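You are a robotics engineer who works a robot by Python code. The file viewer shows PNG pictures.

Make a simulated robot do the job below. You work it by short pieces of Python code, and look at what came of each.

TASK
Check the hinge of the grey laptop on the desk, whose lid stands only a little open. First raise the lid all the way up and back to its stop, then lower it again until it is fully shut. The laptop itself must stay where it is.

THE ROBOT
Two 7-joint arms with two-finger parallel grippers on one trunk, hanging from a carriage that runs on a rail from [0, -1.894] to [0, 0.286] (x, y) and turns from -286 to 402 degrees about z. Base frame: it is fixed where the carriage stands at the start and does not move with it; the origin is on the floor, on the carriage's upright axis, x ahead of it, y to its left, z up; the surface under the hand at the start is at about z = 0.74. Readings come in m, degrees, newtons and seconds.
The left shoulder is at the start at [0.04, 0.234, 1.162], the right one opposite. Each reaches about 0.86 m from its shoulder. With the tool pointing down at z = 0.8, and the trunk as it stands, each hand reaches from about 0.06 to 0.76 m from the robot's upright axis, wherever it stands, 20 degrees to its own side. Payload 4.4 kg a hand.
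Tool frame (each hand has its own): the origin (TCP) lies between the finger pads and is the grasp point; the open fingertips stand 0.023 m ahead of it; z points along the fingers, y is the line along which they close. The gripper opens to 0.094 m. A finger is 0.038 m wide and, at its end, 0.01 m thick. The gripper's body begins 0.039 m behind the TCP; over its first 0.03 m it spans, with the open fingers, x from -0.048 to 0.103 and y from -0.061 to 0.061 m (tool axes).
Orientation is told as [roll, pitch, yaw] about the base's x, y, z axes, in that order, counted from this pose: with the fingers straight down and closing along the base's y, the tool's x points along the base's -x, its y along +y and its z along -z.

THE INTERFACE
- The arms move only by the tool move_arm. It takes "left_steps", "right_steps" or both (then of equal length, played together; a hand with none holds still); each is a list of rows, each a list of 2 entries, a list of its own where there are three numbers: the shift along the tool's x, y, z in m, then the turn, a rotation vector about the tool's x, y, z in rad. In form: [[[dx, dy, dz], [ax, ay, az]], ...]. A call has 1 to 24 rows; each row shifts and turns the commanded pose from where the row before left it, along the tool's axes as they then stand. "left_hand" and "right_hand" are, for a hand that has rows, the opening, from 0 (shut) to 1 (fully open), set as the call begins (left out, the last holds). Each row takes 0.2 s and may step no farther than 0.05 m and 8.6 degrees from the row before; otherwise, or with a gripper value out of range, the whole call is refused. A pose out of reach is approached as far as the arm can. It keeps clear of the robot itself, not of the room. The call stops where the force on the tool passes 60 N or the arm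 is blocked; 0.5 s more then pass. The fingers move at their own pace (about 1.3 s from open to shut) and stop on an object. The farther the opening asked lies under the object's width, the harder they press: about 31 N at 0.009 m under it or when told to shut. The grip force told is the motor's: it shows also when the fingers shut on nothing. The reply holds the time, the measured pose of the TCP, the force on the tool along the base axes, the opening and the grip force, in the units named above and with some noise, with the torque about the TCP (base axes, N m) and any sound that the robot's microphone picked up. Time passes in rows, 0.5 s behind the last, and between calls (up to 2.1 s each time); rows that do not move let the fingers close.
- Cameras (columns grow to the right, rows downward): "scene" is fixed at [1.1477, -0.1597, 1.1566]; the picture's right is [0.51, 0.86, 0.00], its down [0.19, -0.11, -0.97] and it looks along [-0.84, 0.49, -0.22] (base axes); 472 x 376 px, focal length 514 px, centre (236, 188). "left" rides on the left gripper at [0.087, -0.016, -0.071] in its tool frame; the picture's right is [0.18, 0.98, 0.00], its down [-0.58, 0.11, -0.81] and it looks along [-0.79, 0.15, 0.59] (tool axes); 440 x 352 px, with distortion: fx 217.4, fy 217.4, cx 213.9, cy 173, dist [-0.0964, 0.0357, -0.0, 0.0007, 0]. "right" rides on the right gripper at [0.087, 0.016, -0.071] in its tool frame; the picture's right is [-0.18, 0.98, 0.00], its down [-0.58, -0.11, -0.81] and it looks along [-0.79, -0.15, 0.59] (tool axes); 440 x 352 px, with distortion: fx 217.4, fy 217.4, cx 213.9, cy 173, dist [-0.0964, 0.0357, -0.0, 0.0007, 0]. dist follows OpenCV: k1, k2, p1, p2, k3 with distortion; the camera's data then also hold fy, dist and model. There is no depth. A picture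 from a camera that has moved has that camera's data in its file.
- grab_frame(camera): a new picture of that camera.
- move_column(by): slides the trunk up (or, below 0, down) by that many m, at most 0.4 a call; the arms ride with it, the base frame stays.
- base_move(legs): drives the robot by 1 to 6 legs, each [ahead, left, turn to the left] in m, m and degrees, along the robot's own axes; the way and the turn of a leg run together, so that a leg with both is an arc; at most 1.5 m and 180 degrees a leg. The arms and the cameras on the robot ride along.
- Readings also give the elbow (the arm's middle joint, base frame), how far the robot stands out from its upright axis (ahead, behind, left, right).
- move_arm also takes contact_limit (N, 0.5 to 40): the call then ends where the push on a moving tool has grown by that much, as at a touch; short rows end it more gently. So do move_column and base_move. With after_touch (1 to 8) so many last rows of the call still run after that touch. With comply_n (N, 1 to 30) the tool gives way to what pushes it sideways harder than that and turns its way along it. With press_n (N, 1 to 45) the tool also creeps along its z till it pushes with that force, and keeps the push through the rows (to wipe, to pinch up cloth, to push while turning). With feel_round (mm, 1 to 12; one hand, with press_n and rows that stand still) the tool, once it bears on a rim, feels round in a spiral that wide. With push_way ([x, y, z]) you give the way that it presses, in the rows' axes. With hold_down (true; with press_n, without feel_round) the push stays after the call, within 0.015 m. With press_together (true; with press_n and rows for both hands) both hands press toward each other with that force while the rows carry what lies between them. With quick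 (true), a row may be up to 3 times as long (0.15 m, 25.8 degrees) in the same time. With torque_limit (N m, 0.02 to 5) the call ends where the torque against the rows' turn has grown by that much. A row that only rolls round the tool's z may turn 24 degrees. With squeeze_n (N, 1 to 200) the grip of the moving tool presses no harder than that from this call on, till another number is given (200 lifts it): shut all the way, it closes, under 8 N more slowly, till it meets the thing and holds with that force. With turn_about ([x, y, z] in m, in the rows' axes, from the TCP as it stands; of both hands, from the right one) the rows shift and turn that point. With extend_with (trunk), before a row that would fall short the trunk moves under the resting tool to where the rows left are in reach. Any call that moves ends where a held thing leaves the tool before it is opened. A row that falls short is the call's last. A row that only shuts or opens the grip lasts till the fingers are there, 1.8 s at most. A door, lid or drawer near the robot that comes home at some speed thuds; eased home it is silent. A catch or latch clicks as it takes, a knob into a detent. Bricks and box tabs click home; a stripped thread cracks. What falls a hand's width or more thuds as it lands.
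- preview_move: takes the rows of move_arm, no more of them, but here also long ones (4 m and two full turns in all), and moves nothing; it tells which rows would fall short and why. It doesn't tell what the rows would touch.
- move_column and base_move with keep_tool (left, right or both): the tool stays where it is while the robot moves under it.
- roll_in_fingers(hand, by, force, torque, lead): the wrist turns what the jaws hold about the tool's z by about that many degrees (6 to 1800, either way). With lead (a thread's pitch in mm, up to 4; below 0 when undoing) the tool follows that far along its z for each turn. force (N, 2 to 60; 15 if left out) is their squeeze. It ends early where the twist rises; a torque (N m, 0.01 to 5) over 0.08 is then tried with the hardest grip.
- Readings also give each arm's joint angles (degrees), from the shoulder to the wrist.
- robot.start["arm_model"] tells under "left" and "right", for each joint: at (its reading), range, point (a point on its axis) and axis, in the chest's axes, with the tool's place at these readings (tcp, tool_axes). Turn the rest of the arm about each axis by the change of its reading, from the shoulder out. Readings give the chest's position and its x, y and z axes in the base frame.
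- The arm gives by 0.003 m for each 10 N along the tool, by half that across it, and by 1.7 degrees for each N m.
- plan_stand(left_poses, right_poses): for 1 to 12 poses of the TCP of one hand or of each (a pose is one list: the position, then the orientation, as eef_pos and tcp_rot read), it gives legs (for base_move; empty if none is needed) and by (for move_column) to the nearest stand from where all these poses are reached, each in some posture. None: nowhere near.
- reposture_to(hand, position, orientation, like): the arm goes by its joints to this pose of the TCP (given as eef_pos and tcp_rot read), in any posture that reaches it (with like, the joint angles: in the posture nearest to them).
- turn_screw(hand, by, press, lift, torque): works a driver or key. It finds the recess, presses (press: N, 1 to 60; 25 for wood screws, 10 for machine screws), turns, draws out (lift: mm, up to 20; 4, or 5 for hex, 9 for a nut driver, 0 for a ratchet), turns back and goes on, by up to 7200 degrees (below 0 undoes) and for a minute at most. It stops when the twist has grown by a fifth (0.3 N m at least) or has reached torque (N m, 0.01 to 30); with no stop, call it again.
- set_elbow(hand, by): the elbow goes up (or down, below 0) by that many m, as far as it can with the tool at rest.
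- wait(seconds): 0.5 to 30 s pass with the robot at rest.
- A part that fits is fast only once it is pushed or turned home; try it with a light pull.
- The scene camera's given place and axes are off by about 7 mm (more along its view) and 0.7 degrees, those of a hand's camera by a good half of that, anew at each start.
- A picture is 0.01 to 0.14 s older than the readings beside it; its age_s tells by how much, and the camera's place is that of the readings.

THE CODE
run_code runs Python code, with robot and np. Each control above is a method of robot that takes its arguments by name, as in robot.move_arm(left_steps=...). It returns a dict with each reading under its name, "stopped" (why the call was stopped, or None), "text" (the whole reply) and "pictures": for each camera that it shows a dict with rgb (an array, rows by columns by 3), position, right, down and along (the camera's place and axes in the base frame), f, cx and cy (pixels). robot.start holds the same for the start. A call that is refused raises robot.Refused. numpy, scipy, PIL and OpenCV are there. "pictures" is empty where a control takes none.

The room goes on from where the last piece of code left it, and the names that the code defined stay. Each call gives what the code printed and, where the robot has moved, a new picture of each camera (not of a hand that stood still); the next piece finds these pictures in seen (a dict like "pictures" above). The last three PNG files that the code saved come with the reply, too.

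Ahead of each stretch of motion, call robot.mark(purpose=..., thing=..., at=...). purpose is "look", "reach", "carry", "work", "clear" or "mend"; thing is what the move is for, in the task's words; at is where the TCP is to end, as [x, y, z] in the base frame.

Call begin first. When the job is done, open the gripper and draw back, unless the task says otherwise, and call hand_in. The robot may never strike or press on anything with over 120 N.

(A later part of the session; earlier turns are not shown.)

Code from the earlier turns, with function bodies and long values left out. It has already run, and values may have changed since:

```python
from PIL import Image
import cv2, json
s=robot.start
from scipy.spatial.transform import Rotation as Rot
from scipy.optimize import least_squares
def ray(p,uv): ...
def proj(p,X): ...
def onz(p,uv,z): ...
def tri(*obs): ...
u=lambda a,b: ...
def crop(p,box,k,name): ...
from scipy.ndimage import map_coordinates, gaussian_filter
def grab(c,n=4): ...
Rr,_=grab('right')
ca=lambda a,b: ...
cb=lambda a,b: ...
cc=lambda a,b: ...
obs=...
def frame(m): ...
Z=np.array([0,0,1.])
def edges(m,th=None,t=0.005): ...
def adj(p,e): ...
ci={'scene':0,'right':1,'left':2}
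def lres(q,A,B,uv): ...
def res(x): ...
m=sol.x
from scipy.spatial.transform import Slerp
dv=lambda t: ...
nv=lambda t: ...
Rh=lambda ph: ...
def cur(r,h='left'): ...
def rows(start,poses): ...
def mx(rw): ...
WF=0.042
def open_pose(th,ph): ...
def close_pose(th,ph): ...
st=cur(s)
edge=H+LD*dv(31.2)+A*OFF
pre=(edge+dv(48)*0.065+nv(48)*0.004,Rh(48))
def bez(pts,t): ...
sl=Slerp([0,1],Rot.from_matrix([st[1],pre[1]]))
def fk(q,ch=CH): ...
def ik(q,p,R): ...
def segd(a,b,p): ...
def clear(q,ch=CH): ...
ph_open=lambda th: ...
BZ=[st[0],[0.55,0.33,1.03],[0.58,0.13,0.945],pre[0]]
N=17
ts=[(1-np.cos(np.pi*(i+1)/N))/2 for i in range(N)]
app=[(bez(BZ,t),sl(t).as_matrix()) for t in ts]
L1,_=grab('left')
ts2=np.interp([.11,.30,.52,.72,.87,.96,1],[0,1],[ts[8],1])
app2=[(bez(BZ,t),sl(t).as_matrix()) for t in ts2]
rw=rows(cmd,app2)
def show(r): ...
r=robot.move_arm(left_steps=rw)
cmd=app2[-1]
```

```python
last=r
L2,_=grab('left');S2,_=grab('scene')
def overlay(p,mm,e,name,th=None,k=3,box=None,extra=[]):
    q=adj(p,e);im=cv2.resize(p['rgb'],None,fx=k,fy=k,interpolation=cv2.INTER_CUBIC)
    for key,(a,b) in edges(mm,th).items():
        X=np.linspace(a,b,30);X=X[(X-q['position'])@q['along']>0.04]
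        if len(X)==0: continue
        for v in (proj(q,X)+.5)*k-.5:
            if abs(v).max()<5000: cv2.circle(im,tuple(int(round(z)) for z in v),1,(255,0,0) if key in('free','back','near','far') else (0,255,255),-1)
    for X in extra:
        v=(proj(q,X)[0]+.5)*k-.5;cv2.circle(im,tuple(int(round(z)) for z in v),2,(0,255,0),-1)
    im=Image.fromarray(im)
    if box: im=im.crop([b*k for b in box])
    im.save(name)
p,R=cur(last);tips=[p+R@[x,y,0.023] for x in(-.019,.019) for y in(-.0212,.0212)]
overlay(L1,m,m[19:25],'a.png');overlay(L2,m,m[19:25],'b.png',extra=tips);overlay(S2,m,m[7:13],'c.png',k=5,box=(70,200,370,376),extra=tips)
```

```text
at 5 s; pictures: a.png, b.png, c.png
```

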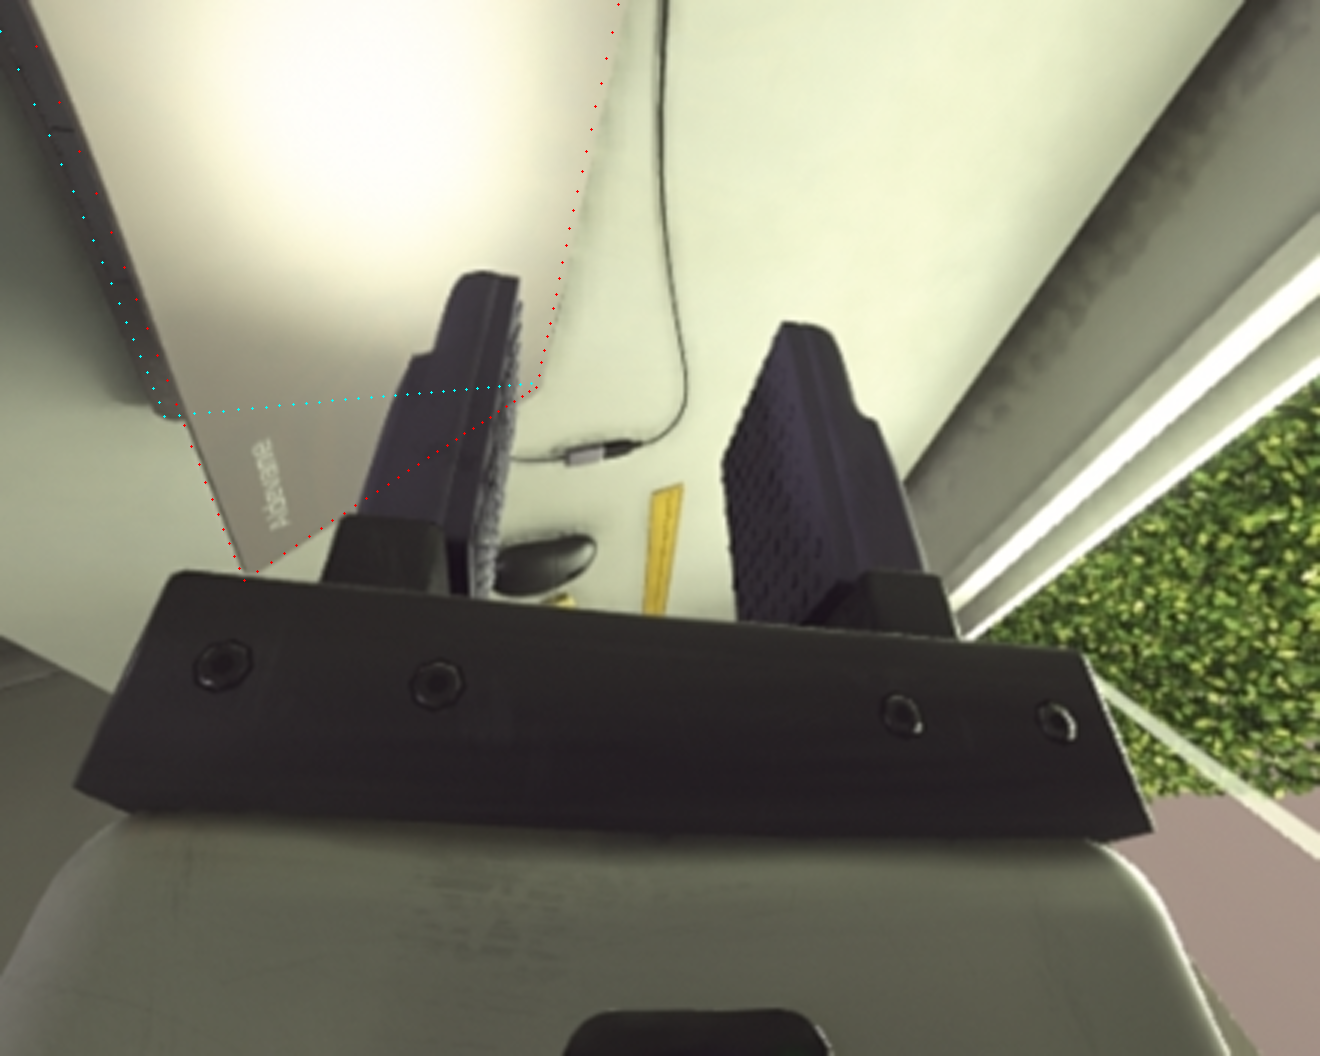

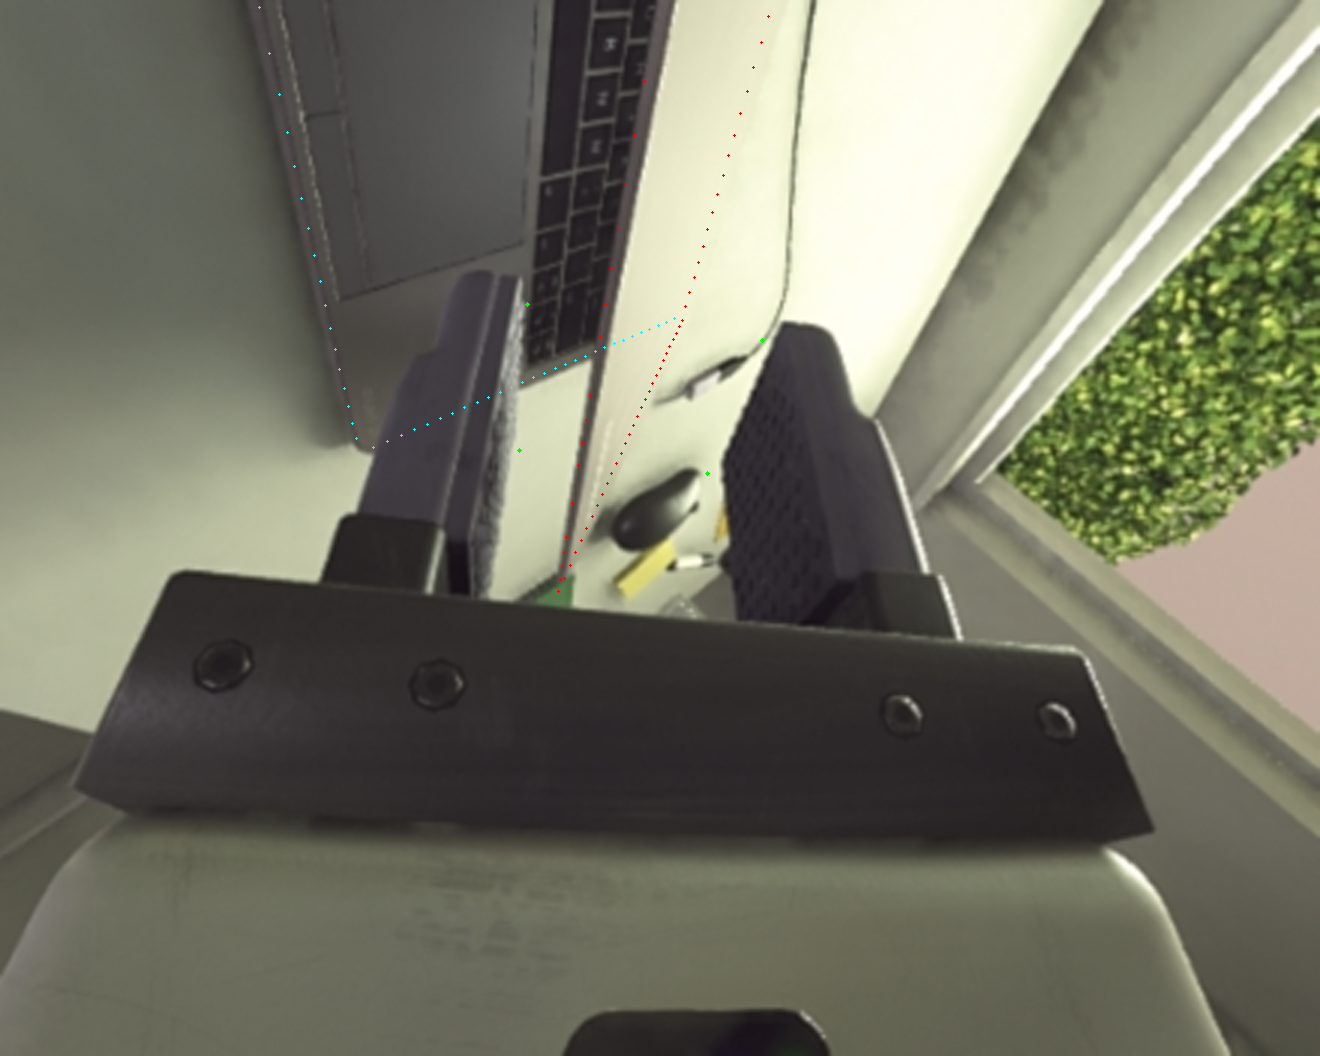

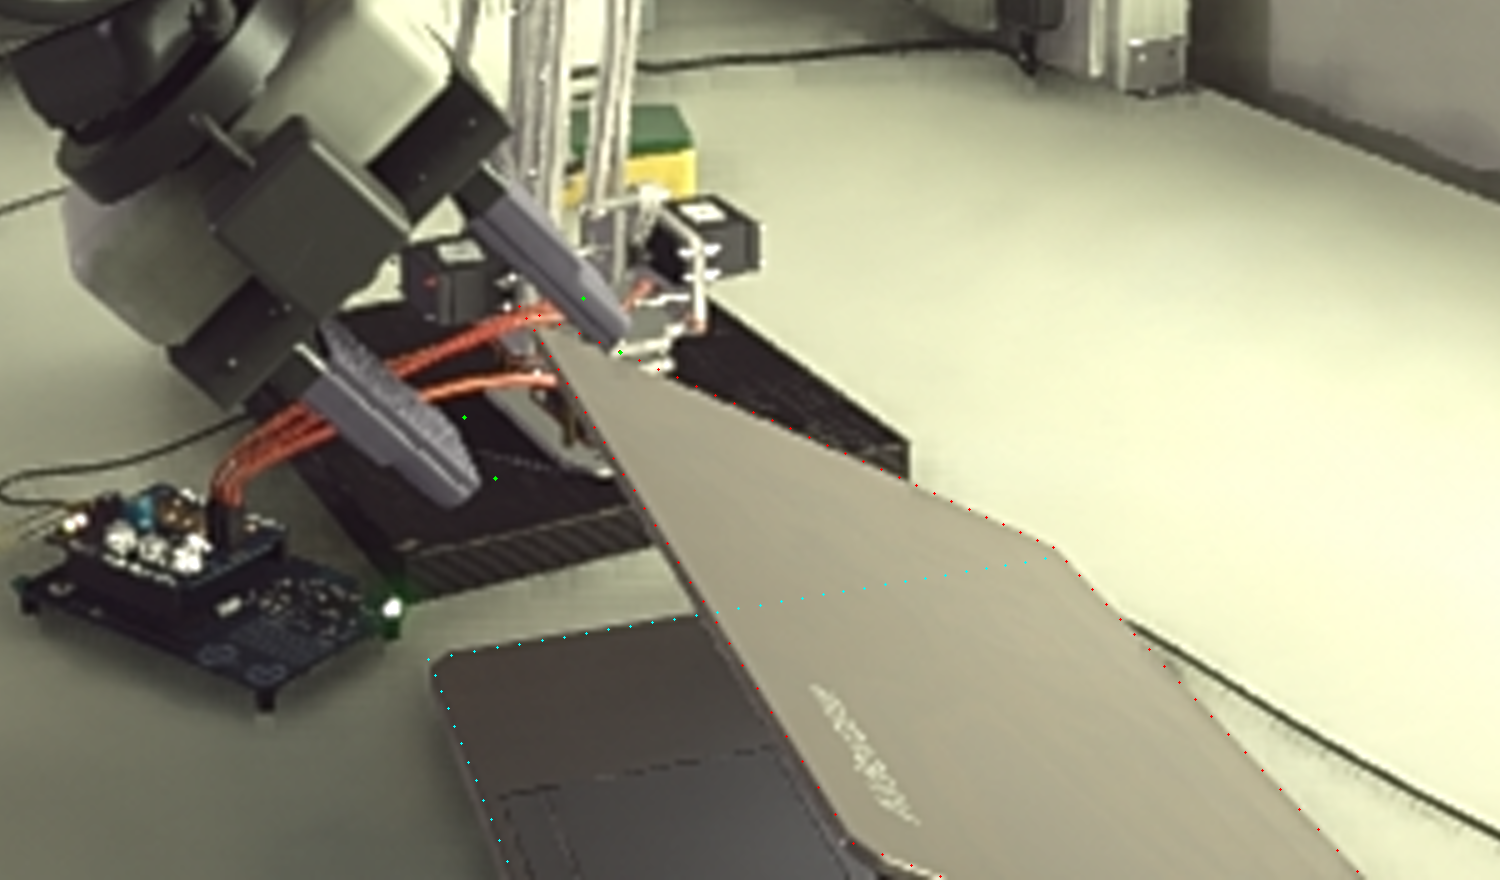

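```python
obs+=[('left',L1,'free',[u(33,2),u(110,200),u(190,420),u(246,565)]),('left',L1,'far',[u(262,571),u(340,514),u(530,396)]),('left',L1,'back',[u(541,382),u(557,310)]),
('left',L2,'free',[u(676,3),u(638,185),u(603,350),u(571,560)]),('left',L2,'back',[u(780,20),u(757,95)]),('left',L2,'far',[u(658,385),u(600,510)]),('left',L2,'bfar',[u(525,386),u(590,358),u(370,453)]),('left',L2,'bfront',[u(258,3),u(318,275)])]
sol=least_squares(res,m,x_scale=0.01,loss='soft_l1');m=sol.x
cov=np.linalg.inv(sol.jac.T@sol.jac)
print(m[:7],np.degrees(m[[3,6]]),np.sqrt(np.diag(cov))[:7],sol.cost);print(m[7:].reshape(3,6));print(sol.fun.round(1))
overlay(L2,m,m[19:25],'b.png',extra=tips,k=5,box=(60,0,300,210))
```

```text
[ 0.6275  0.2871  0.7505 -0.1931  0.3057  0.2107  0.5415] [-11.0645  31.0245] [0.0039 0.0016 0.0022 0.0046 0.0017 0.0014 0.0034] 39.07464394163586
[[-0.0014  0.0018  0.0183 -0.0065 -0.0012 -0.0059]
 [-0.0025  0.0006  0.004  -0.0024 -0.0017  0.0004]
 [ 0.0006  0.0024 -0.0045 -0.0012  0.0058 -0.0035]]
[-1.9  0.2 -0.6 -2.3 -0.6 -0.5 -0.8 -0.6 -0.1 -0.4  0.   0.9  0.4  0.2
  1.2 -0.7 -0.3 -1.   0.4  0.7  0.   0.3 -1.  -0.1 -0.4  0.6  2.   0.3
  0.2  0.4  2.   1.4  1.4 -0.3  0.2  0.9 -0.5  0.  -1.5 -0.7 -0.8 -1.8
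  0.2  2.5 -0.9 -0.  -0.4 -0.6  0.9  3.2 -1.2 -2.7 -2.4 -0.6  0.2 -0.5
 -0.4  0.1  6.   5.3 -0.4  0.5  2.6 -0.9 -0.2 -0.8 -1.   0.3  1.6 -0.6
 -0.4  0.1  0.2  1.  -1.8 -0.3  1.4 -0.9]
at 5 s; pictures: b.png
```

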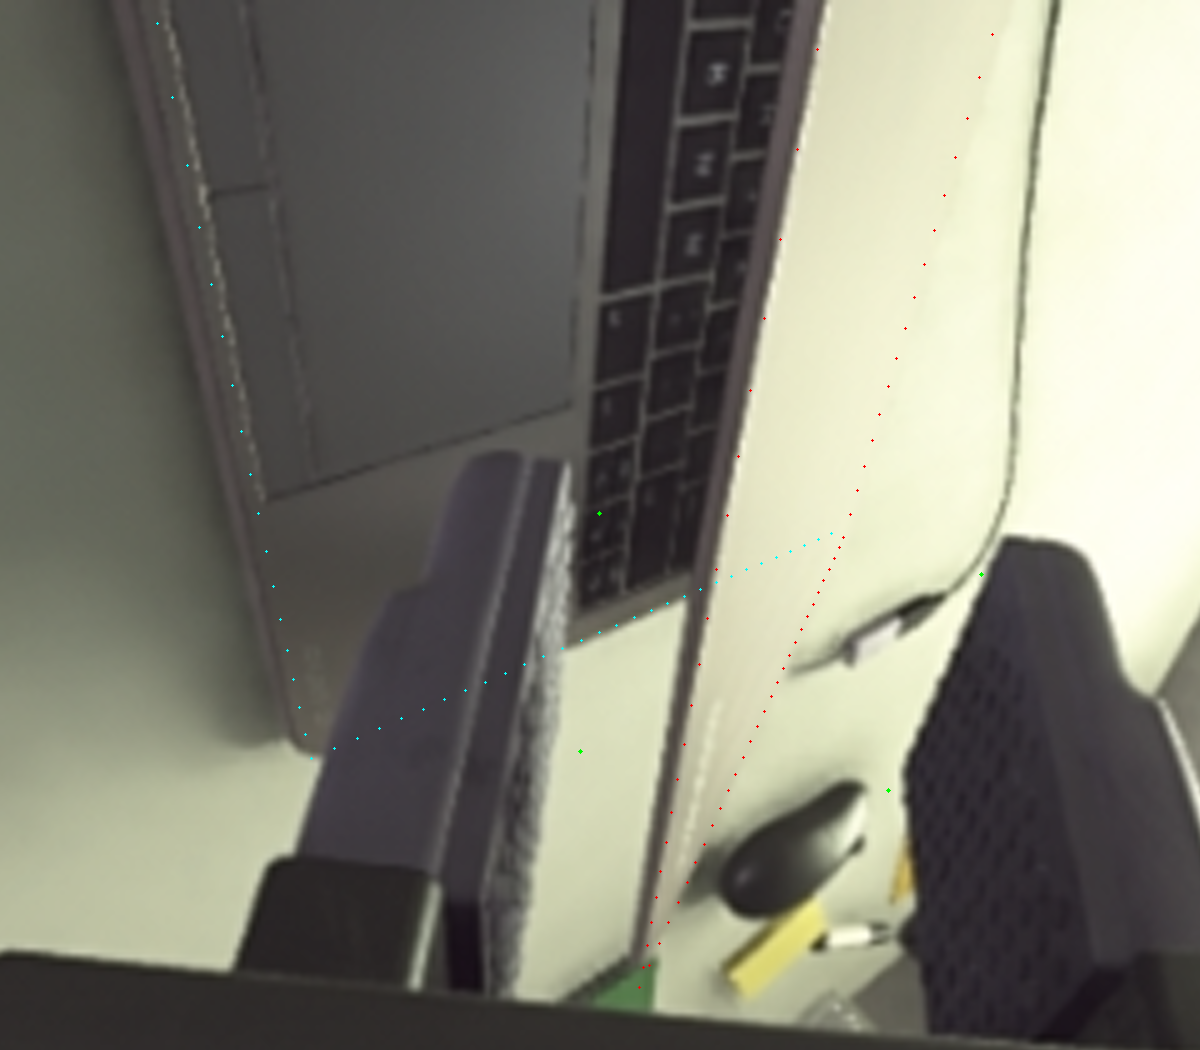

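```python
H,A,F=frame(m);H=H+[0,0,0.001];LD=0.211;WF=0.045;OV=0.021
def lin(a,b,ts):
    sl=Slerp([0,1],Rot.from_matrix([a[1],b[1]]));return [(a[0]*(1-t)+b[0]*t,sl(t).as_matrix()) for t in ts]
ease=lambda N:[(1-np.cos(np.pi*(i+1)/N))/2 for i in range(N)]
ins=open_pose(28.5,48)
robot.mark(purpose='reach',thing="laptop lid",at=ins[0].round(3).tolist())
ps=lin(cmd,ins,ease(6));last=robot.move_arm(left_steps=rows(cmd,ps));cmd=ps[-1];show(last)
if last['stopped'] is None and np.linalg.norm(last['left_ft_force'])<2.5:
    ps=[open_pose(t,ph_open(t)) for t in (30,32,34.5,37.5,40.5,43.5,46.5,49,50.5)]
    robot.mark(purpose='work',thing="laptop lid (raise it to its stop)",at=ps[-1][0].round(3).tolist())
    last=robot.move_arm(left_steps=rows(cmd,ps));cmd=ps[-1];show(last)
S3,_=grab('scene');L3,_=grab('left');R3,_=grab('right')
overlay(S3,m,m[7:13],'a.png',th=np.radians(50.5),k=5,box=(100,150,370,376));overlay(L3,m,m[19:25],'b.png',th=np.radians(50.5))
```

```text
6.9 stop None pos [0.5885, 0.1212, 0.865] cmd [0.5898 0.12   0.8665] rot [41.8, 0.1, -11.2] F [-0.3, -0.8, 0.0] T [0.01, -0.03, 0.05] w 0.0425 elbow [0.4109, 0.2642, 1.1252] clr 0.154
{}
9.1 stop None pos [0.5976, 0.1716, 0.9252] cmd [0.6002 0.1731 0.9249] rot [27.2, 0.1, -11.2] F [0.2, -2.3, -2.3] T [-0.05, 0.04, -0.06] w 0.0429 elbow [0.397, 0.3512, 1.1634] clr 0.197
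{}
at 9 s; pictures: scene, left, a.png, b.png
```

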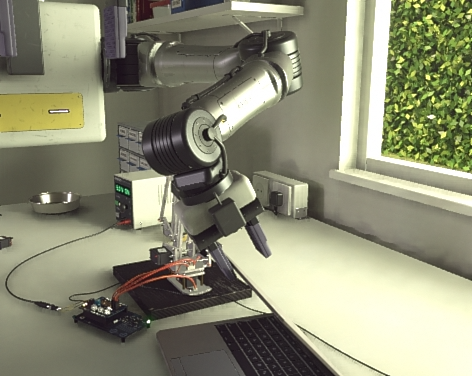

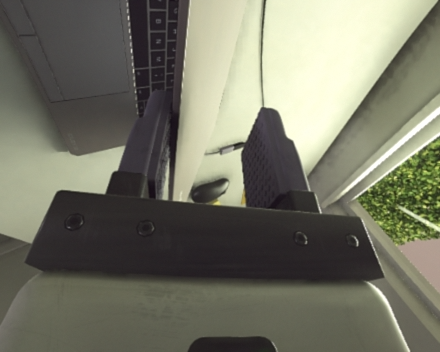

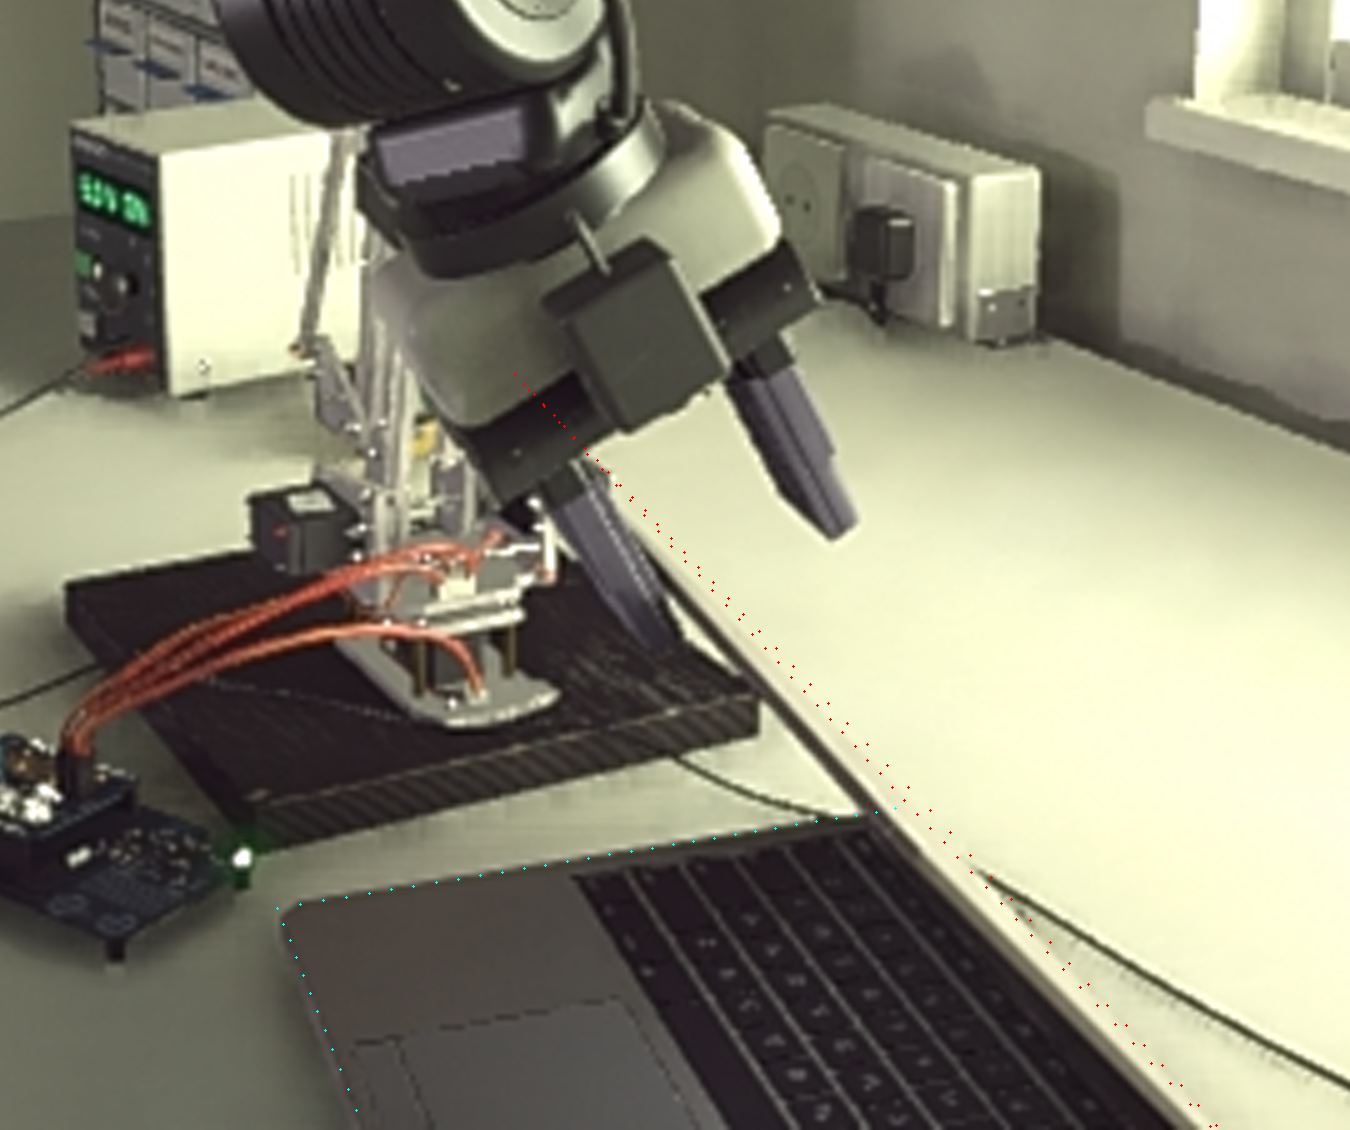

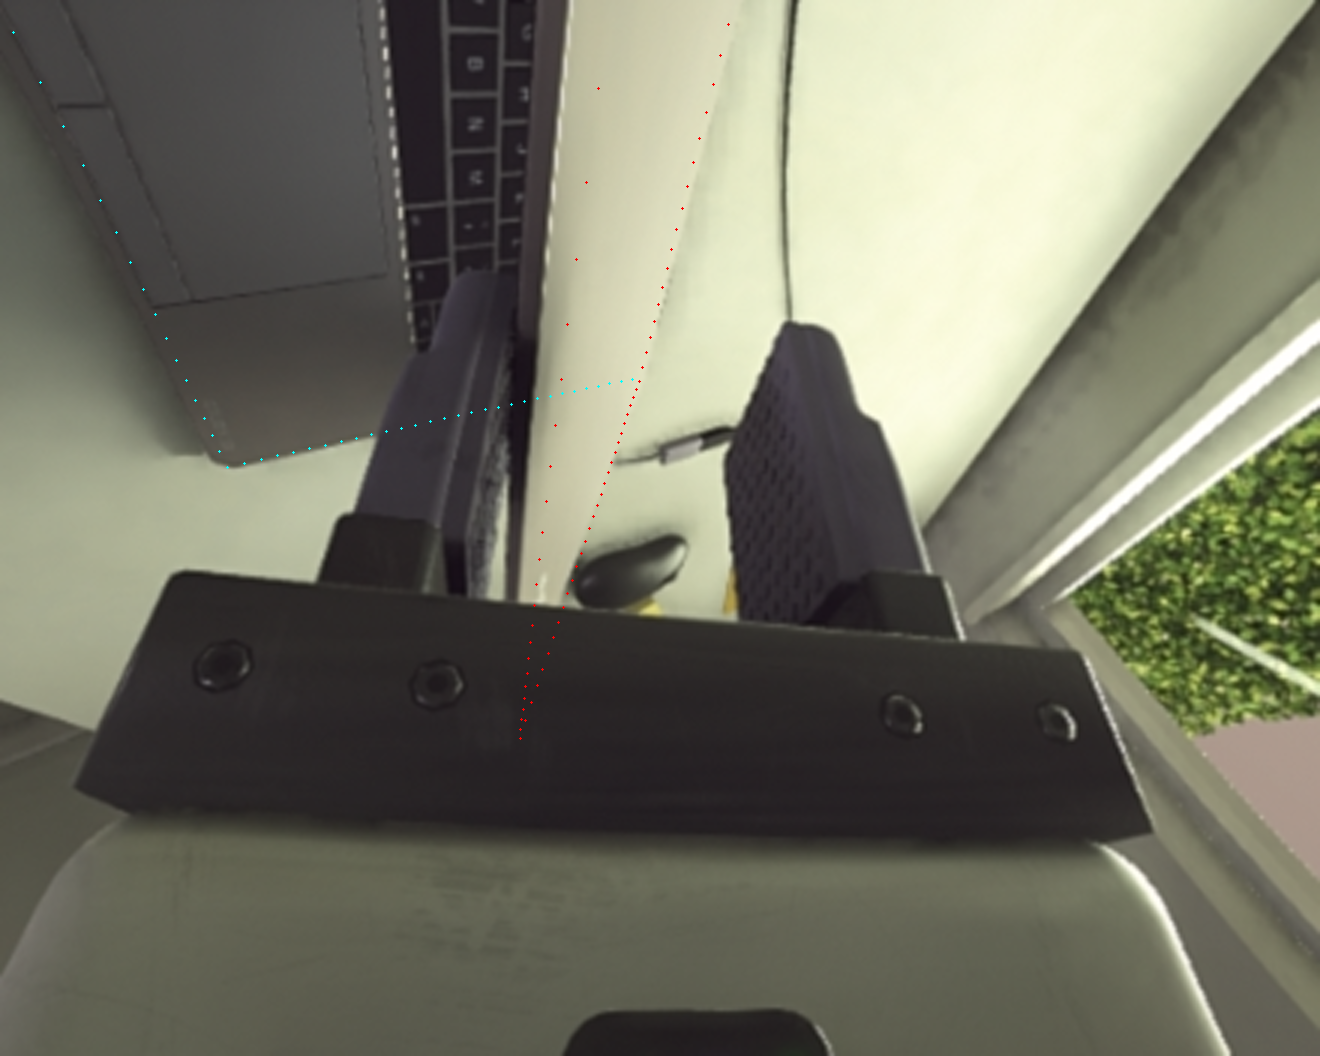

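```python
def shift(a,b,box):
    g=lambda p:gaussian_filter(p['rgb'].astype(np.float32).mean(2),0.7)
    A_,B_=g(a),g(b);ys,xs=np.mgrid[box[1]:box[3],box[0]:box[2]];t=A_[ys,xs];t=(t-t.mean())/t.std()
    def f(d):
        v=map_coordinates(B_,[ys+d[1],xs+d[0]],order=3,mode='nearest',output=float);return ((v-v.mean())/v.std()-t).ravel()
    best=min((least_squares(f,[x,y],diff_step=None) for x,y in((0.1,0.1),(3,-1),(0,-3))),key=lambda r:r.cost);return best.x.round(2),round(2*best.cost/t.size,3)
def basechk(Sx,Rx): print('base corner',shift(S3,Sx,(150,322,200,360)),'keys',shift(S3,Sx,(210,322,265,370)),'right cam',shift(Rr,Rx,(258,10,290,52)))
basechk(S3,R3)
ths=50.5+(106-50.5)*np.array(ease(16))
ps=[open_pose(t,ph_open(t)) for t in ths];print(mx(rows(cmd,ps)))
robot.mark(purpose='work',thing="laptop lid (raise it to its stop)",at=ps[-1][0].round(3).tolist())
last=robot.move_arm(left_steps=rows(cmd,ps));cmd=ps[-1];show(last)
S4,_=grab('scene');L4,_=grab('left');R4,_=grab('right');basechk(S4,R4)
overlay(S4,m,m[7:13],'a.png',th=np.radians(105),k=4,box=(130,130,472,376));overlay(L4,m,m[19:25],'b.png',th=np.radians(105));overlay(R4,m,m[13:19],'c.png',th=np.radians(105),k=6,box=(240,0,440,150))
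```

```text
base corner (array([0., 0.]), np.float64(0.0)) keys (array([-0., -0.]), np.float64(0.0)) right cam (array([ 0.85, -0.  ]), np.float64(0.008))
(np.float64(0.01999717181726955), np.float64(4.037377681045647))
12.7 stop None pos [0.6354, 0.3615, 0.9542] cmd [0.6371 0.3621 0.9545] rot [-7.8, 0.1, -11.2] F [-0.3, -2.0, 0.6] T [-0.06, 0.06, 0.04] w 0.0429 elbow [0.3302, 0.4769, 1.1473] clr 0.280
{}
base corner (array([0.66, 0.05]), np.float64(0.029)) keys (array([0.12, 0.33]), np.float64(0.074)) right cam (array([0.55, 0.14]), np.float64(0.019))
at 13 s; pictures: scene, left, a.png, b.png, c.png
```

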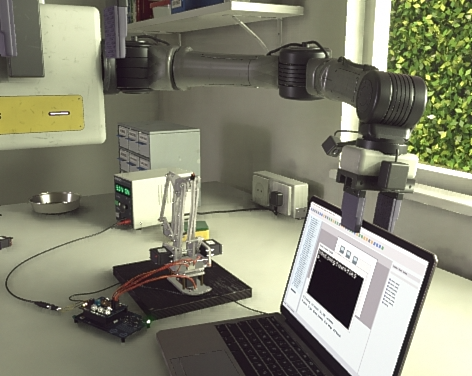

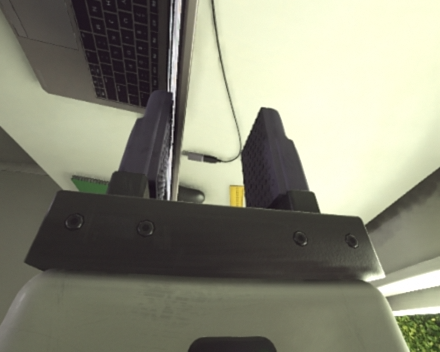

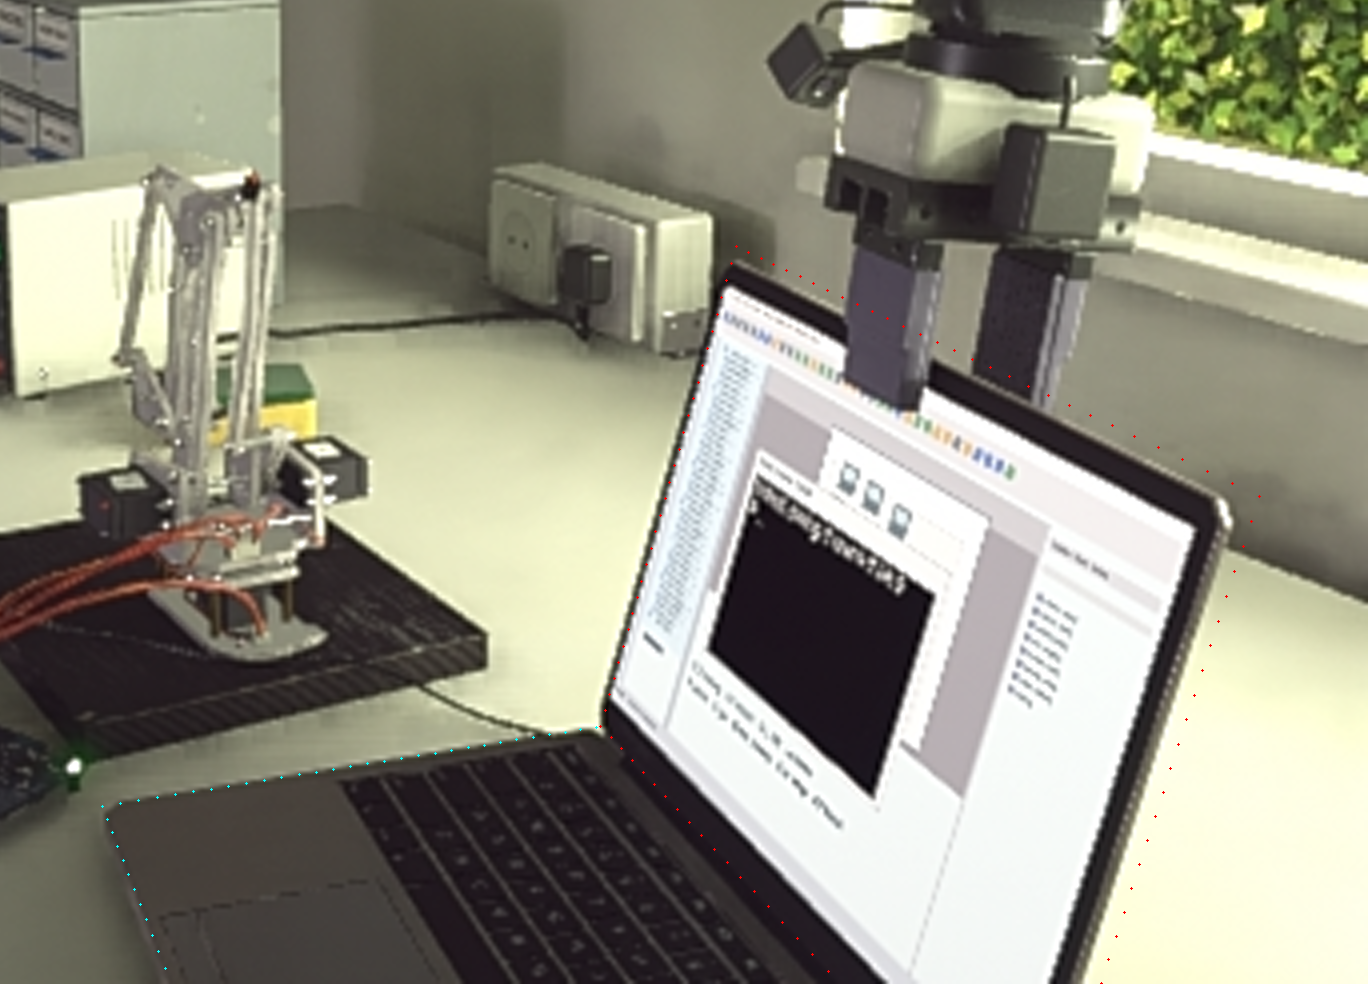

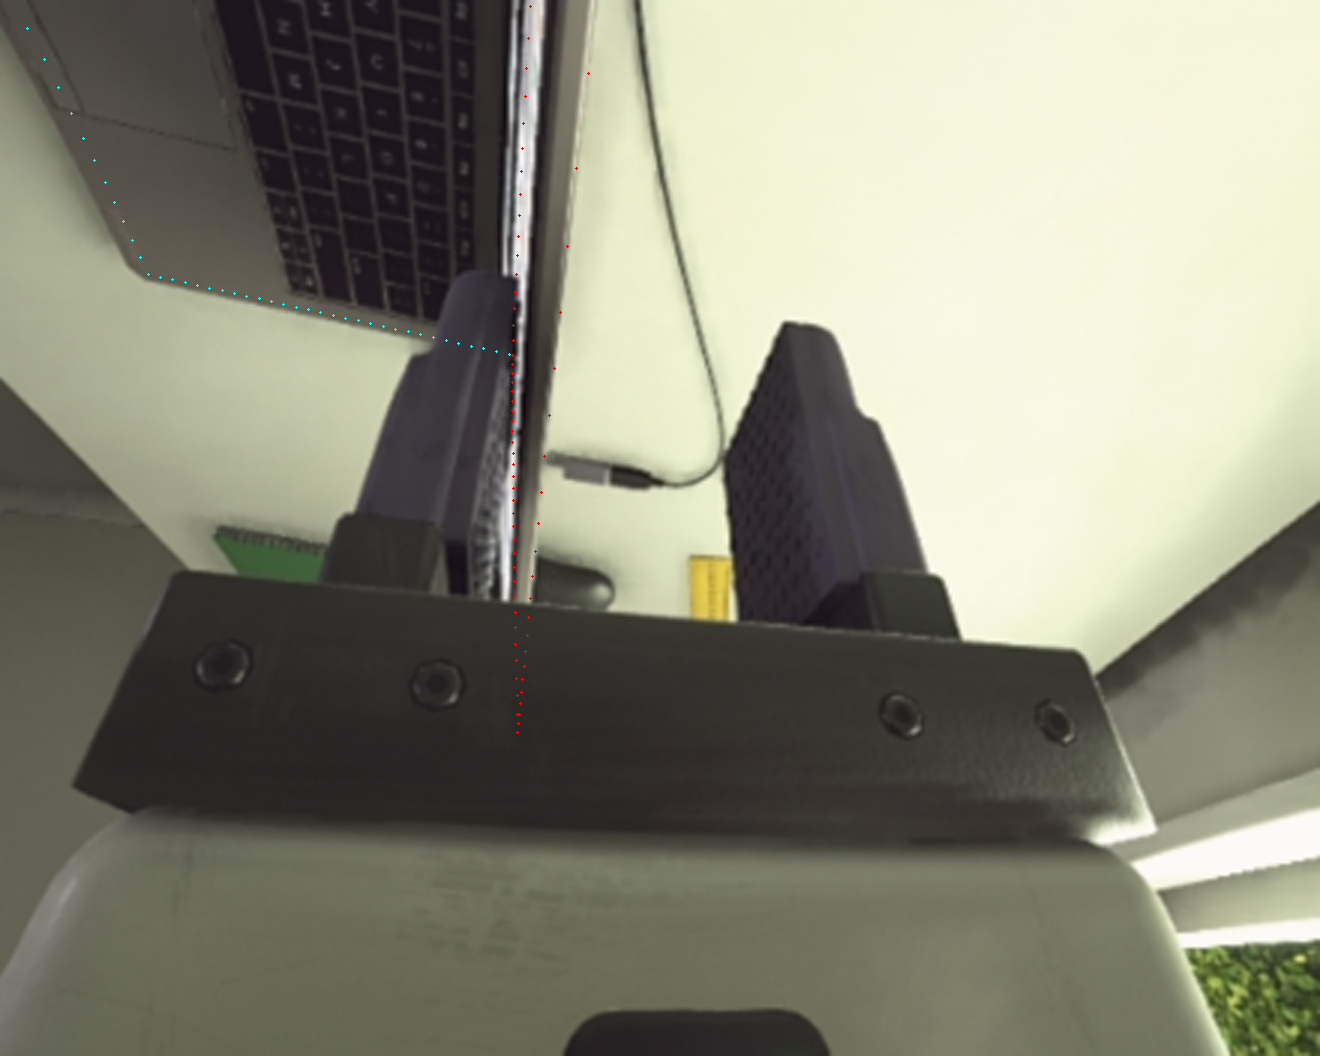

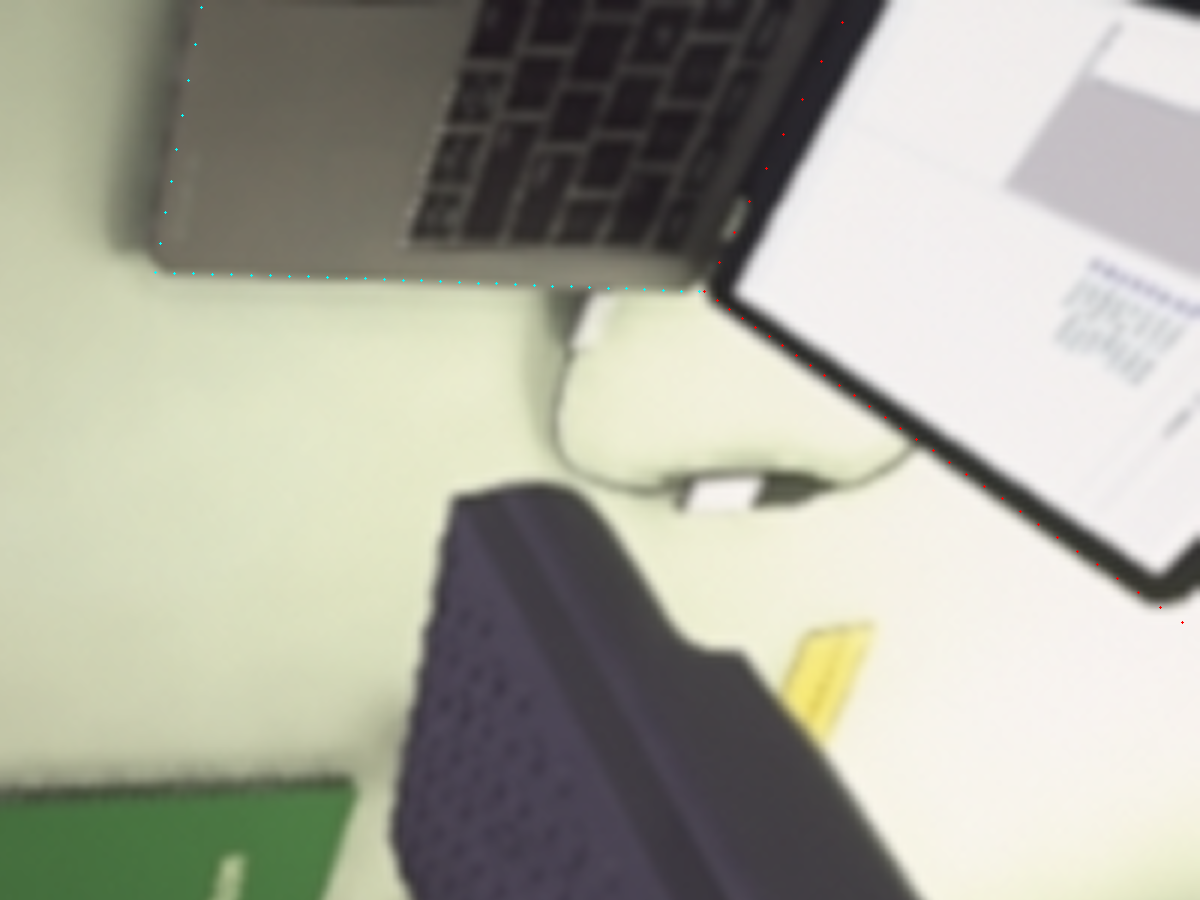

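```python
cs=lambda a,b:(130+(a+.5)/4-.5,130+(b+.5)/4-.5)
cr=lambda a,b:(240+(a+.5)/6-.5,(b+.5)/6-.5)
obs4=[('scene',S4,'free',[cs(745,263),cs(840,310),cs(1100,435),cs(1213,491)]),('scene',S4,'far',[cs(1231,537),cs(1085,980)]),('scene',S4,'inear',[cs(722,278),cs(603,710)]),
('right',R4,'ifar',[cr(725,308),cr(1145,598)]),('left',L4,'free',[u(600,3),u(562,290),u(533,595)])]
edges0=edges
def edges2(mm,th,pv,t=0.005):
    E=edges0(mm);Hh,a,f=frame(mm);n=-np.sin(mm[6])*f+np.cos(mm[6])*Z
    for k in('near','far'):E['i'+k]=tuple(x-n*t for x in E[k])
    P=Hh+pv[0]*f+pv[1]*Z;Q=Rot.from_rotvec(-a*(th-mm[6])).as_matrix()
    return {k:(v if k in('bfront','bnear','bfar') else tuple(P+Q@(x-P) for x in v)) for k,v in E.items()}
def res2(x):
    E=edges2(x[:25],x[25],x[26:28]);e=x[7:25].reshape(3,6);out=[]
    for c,p,k,pts in obs4:
        q=adj(p,e[ci[c]]);out+=[lres(q,*E[k],uv)/0.5 for uv in pts]
    return np.r_[res(x[:25]),out,x[26:28]/0.006]
sol=least_squares(res2,np.r_[m,np.radians(105),0,0],x_scale=0.01,loss='soft_l1');m2=sol.x[:25];pv=sol.x[26:]
print(m2[:7],np.degrees(m2[[3,6]]),np.degrees(sol.x[25]),pv,sol.cost);print(m2[7:].reshape(3,6));print(sol.fun[-15:].round(1))
```

```text
[ 0.6257  0.2864  0.7513 -0.1946  0.305   0.2111  0.5399] [-11.1508  30.9353] 104.70191824458377 [ 0.0011 -0.0024] 49.50087114075864
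[[ 0.0009 -0.001   0.0085 -0.005  -0.0065 -0.004 ]
 [-0.0038  0.0002  0.0031 -0.0007 -0.0025  0.0018]
 [ 0.0003  0.0025 -0.007  -0.0012  0.0047 -0.0015]]
[ 0.4  0.6 -0.5 -0.3 -0.3 -2.6  1.4  1.1 -0.1 -0.5 -0.4  1.8 -0.7  0.2
 -0.4]
at 13 s; pictures: none, as the robot has not moved
```

```python
Hm,A,F=frame(m2);PV=Hm+0.002*F-0.003*Z
KF=np.array([0,-WF/2,0.023])
def tip_polar(pose,k=KF):
    v=pose[0]+pose[1]@k-PV;return np.degrees(np.arctan2(v@Z,v@F)),np.hypot(v@Z,v@F),v@A
a0,r0,off0=tip_polar(cmd);print(a0,r0,off0,tip_polar(cur(last)))
def back_pose(a):
    R=Rh(np.interp(a,[a0,120,135,150],[ph_open(106),104,107,105]));rr=np.interp(a,[a0,125],[r0,r0-0.001])
    return PV+rr*dv(a)+A*off0-R@KF,R
print(robot.preview_move(left_steps=rows(cmd,[back_pose(a) for a in range(110,156,5)]))['text'])
robot.mark(purpose='work',thing="laptop lid (raise it to its stop)",at=back_pose(130)[0].round(3).tolist())
ps=[back_pose(a) for a in np.linspace(a0,120,14)[1:]]
last=robot.move_arm(left_steps=rows(cmd,ps),contact_limit=1.2);cmd=ps[-1];show(last);print(tip_polar(cur(last)))
def basechk(Sx,Rx):
    o=shift(S4,Sx,(150,322,200,360)),shift(S4,Sx,(210,322,265,370)),shift(R4,Rx,(258,10,290,52));print('base',o);return o
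S5,_=grab('scene');R5,_=grab('right');basechk(S5,R5)
```

```text
105.86489791140437 0.1938901960290032 -0.003365071068001392 (np.float64(105.64641501002566), np.float64(0.19332051916766607), np.float64(-0.005026731690345733))
left hand would fall short: row 10 (row 10: the arm is stretched; short by 0.013 m and 0.0 degrees; the last pose is in reach with the trunk moved by -0.05 m; with extend_with the robot looks for a place from which the rows are in reach)
13.9 stop stopped in row 4 (left hand): the force on the tool changed by as much as was asked; the commanded pose now lies on the row's line, as far along as the tool got pos [0.6377, 0.3681, 0.951] cmd [0.646  0.4067 0.9325] rot [-9.2, 0.0, -11.0] F [0.8, 0.1, 0.3] T [0.04, 0.0, -0.04] w 0.0424 elbow [0.3277, 0.4784, 1.1436] clr 0.279
{'stopped in row 4 (left hand)': "the force on the tool changed by as much as was asked; the commanded pose now lies on the row's line, as far along as the tool got"}
(np.float64(107.69864701625784), np.float64(0.19270464279148433), np.float64(-0.0039221403552864905))
base ((array([-0.03, -0.13]), np.float64(0.003)), (array([-0.02, -0.08]), np.float64(0.008)), (array([-0.23, -0.02]), np.float64(0.002)))
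at 14 s; pictures: scene, left
```

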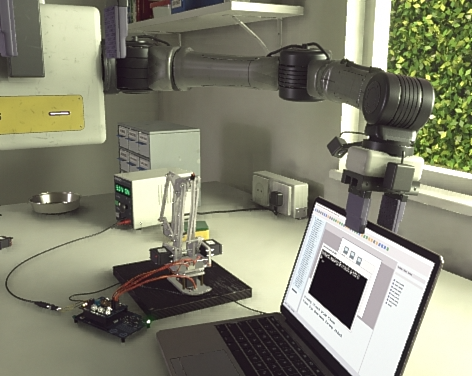

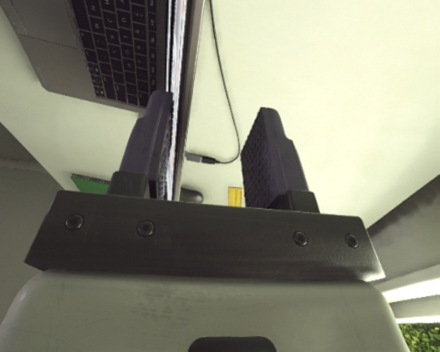

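```python
def goback(a_to,lim,step=1.1):
    global last,cmd
    if last['stopped']: cmd=cur(last)
    a=tip_polar(cmd)[0];n=int(np.ceil((a_to-a)/step))
    ps=[back_pose(x) for x in np.linspace(a,a_to,n+1)[1:]]
    last=robot.move_arm(left_steps=rows(cmd,ps),contact_limit=lim);cmd=ps[-1];show(last);print(np.round(tip_polar(cur(last)),4))
    Sx,_=grab('scene');Rx,_=grab('right');return Sx,Rx,basechk(Sx,Rx)
S6,R6,o=goback(120,2.8)
```

```text
16.7 stop None pos [0.6448, 0.4049, 0.9331] cmd [0.646  0.4067 0.9325] rot [-14.1, 0.0, -11.2] F [0.1, -2.1, 0.8] T [-0.03, -0.03, -0.01] w 0.0426 elbow [0.3284, 0.4708, 1.1254] clr 0.270
{}
[119.3694   0.1927  -0.0042]
base ((array([ 0.07, -0.14]), np.float64(0.021)), (array([-0.04, -0.03]), np.float64(0.007)), (array([0.07, 0.04]), np.float64(0.004)))
at 17 s; pictures: scene, left
```

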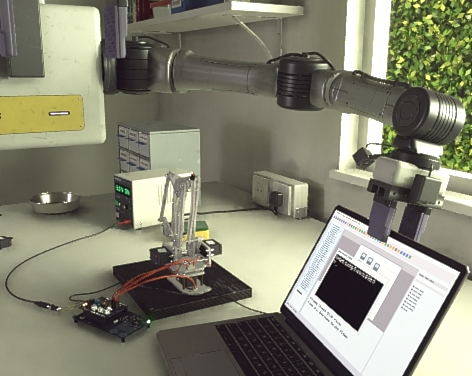

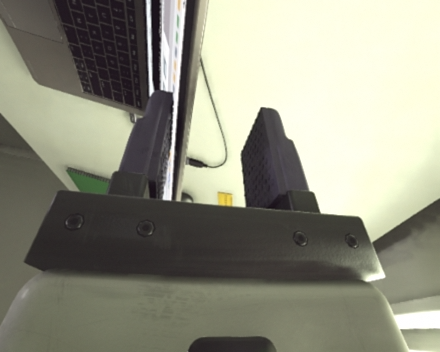

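```python
for a_to in (125.5,130,134.5,139):
    S7,R7,o=goback(a_to,2.5)
    if last['stopped'] or np.abs(o[0][0]).max()>0.8 or np.abs(o[1][0]).max()>0.6 or np.linalg.norm(last['left_ft_force'])>3.1: break
```

```text
18.0 stop None pos [0.6496, 0.4218, 0.9238] cmd [0.649  0.4222 0.9217] rot [-15.4, 0.4, -11.1] F [-1.3, -0.2, 2.0] T [-0.06, -0.03, -0.04] w 0.0425 elbow [0.332, 0.466, 1.1205] clr 0.264
{}
[125.0295   0.1945  -0.0028]
base ((array([ 0.03, -0.25]), np.float64(0.041)), (array([-0.09, -0.15]), np.float64(0.015)), (array([-0.08,  0.18]), np.float64(0.006)))
19.5 stop None pos [0.6504, 0.4338, 0.9132] cmd [0.6514 0.4342 0.912 ] rot [-16.1, 0.0, -11.1] F [-0.2, 0.7, 2.0] T [-0.07, 0.02, -0.01] w 0.0425 elbow [0.3361, 0.4619, 1.1176] clr 0.259
{}
[129.6232   0.1935  -0.0042]
base ((array([-0.17, -0.12]), np.float64(0.063)), (array([-0.14, -0.15]), np.float64(0.02)), (array([-0.38,  0.08]), np.float64(0.012)))
21.6 stop stopped in row 5 (left hand): the force on the tool changed by as much as was asked; the commanded pose now lies on the row's line, as far along as the tool got pos [0.6536, 0.4456, 0.9016] cmd [0.6536 0.4454 0.9014] rot [-16.8, 0.2, -11.3] F [-1.4, -2.2, 0.9] T [-0.09, 0.02, -0.04] w 0.043 elbow [0.3407, 0.4503, 1.1084] clr 0.249
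{'stopped in row 5 (left hand)': "the force on the tool changed by as much as was asked; the commanded pose now lies on the row's line, as far along as the tool got"}
[134.5011   0.1932  -0.0035]
base ((array([-0.4 , -0.17]), np.float64(0.102)), (array([-0.08, -0.18]), np.float64(0.03)), (array([-0.49,  0.17]), np.float64(0.017)))
at 22 s; pictures: scene, left
```

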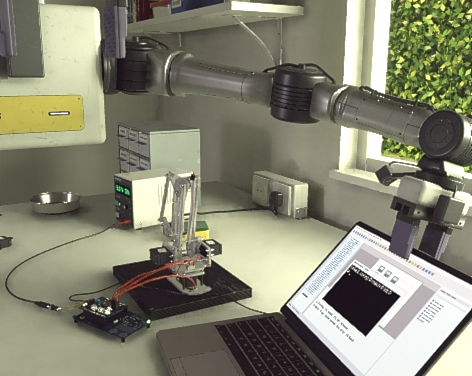

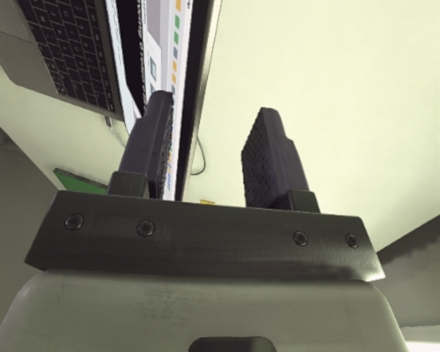

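```python
S8,R8,o=goback(138,2.5,step=0.6)
f=np.array(last['left_ft_force']);a=tip_polar(cur(last))[0];print('normal',-f@nv(a),'radial',f@dv(a))
print('lid shift',shift(S7,S8,(315,255,395,340)))
im=np.hstack([S7['rgb'][200:,140:],S8['rgb'][200:,140:]]);Image.fromarray(cv2.resize(im,None,fx=2.5,fy=2.5,interpolation=cv2.INTER_CUBIC)).save('a.png')
```

```text
22.7 stop stopped in row 3 (left hand): the force on the tool changed by as much as was asked; the commanded pose now lies on the row's line, as far along as the tool got pos [0.6536, 0.4457, 0.9016] cmd [0.6551 0.4533 0.893 ] rot [-17.2, -0.1, -11.4] F [-0.1, -1.3, 2.0] T [-0.08, 0.03, 0.05] w 0.043 elbow [0.3411, 0.4536, 1.1055] clr 0.250
{'stopped in row 3 (left hand)': "the force on the tool changed by as much as was asked; the commanded pose now lies on the row's line, as far along as the tool got"}
[134.4581   0.1933  -0.0035]
base ((array([-0.4 , -0.15]), np.float64(0.101)), (array([-0.07, -0.18]), np.float64(0.029)), (array([-0.56,  0.04]), np.float64(0.017)))
normal 2.3249531354166284 radial 0.5206656969876031
lid shift (array([0.01, 0.01]), np.float64(0.0))
at 23 s; pictures: scene, a.png
```

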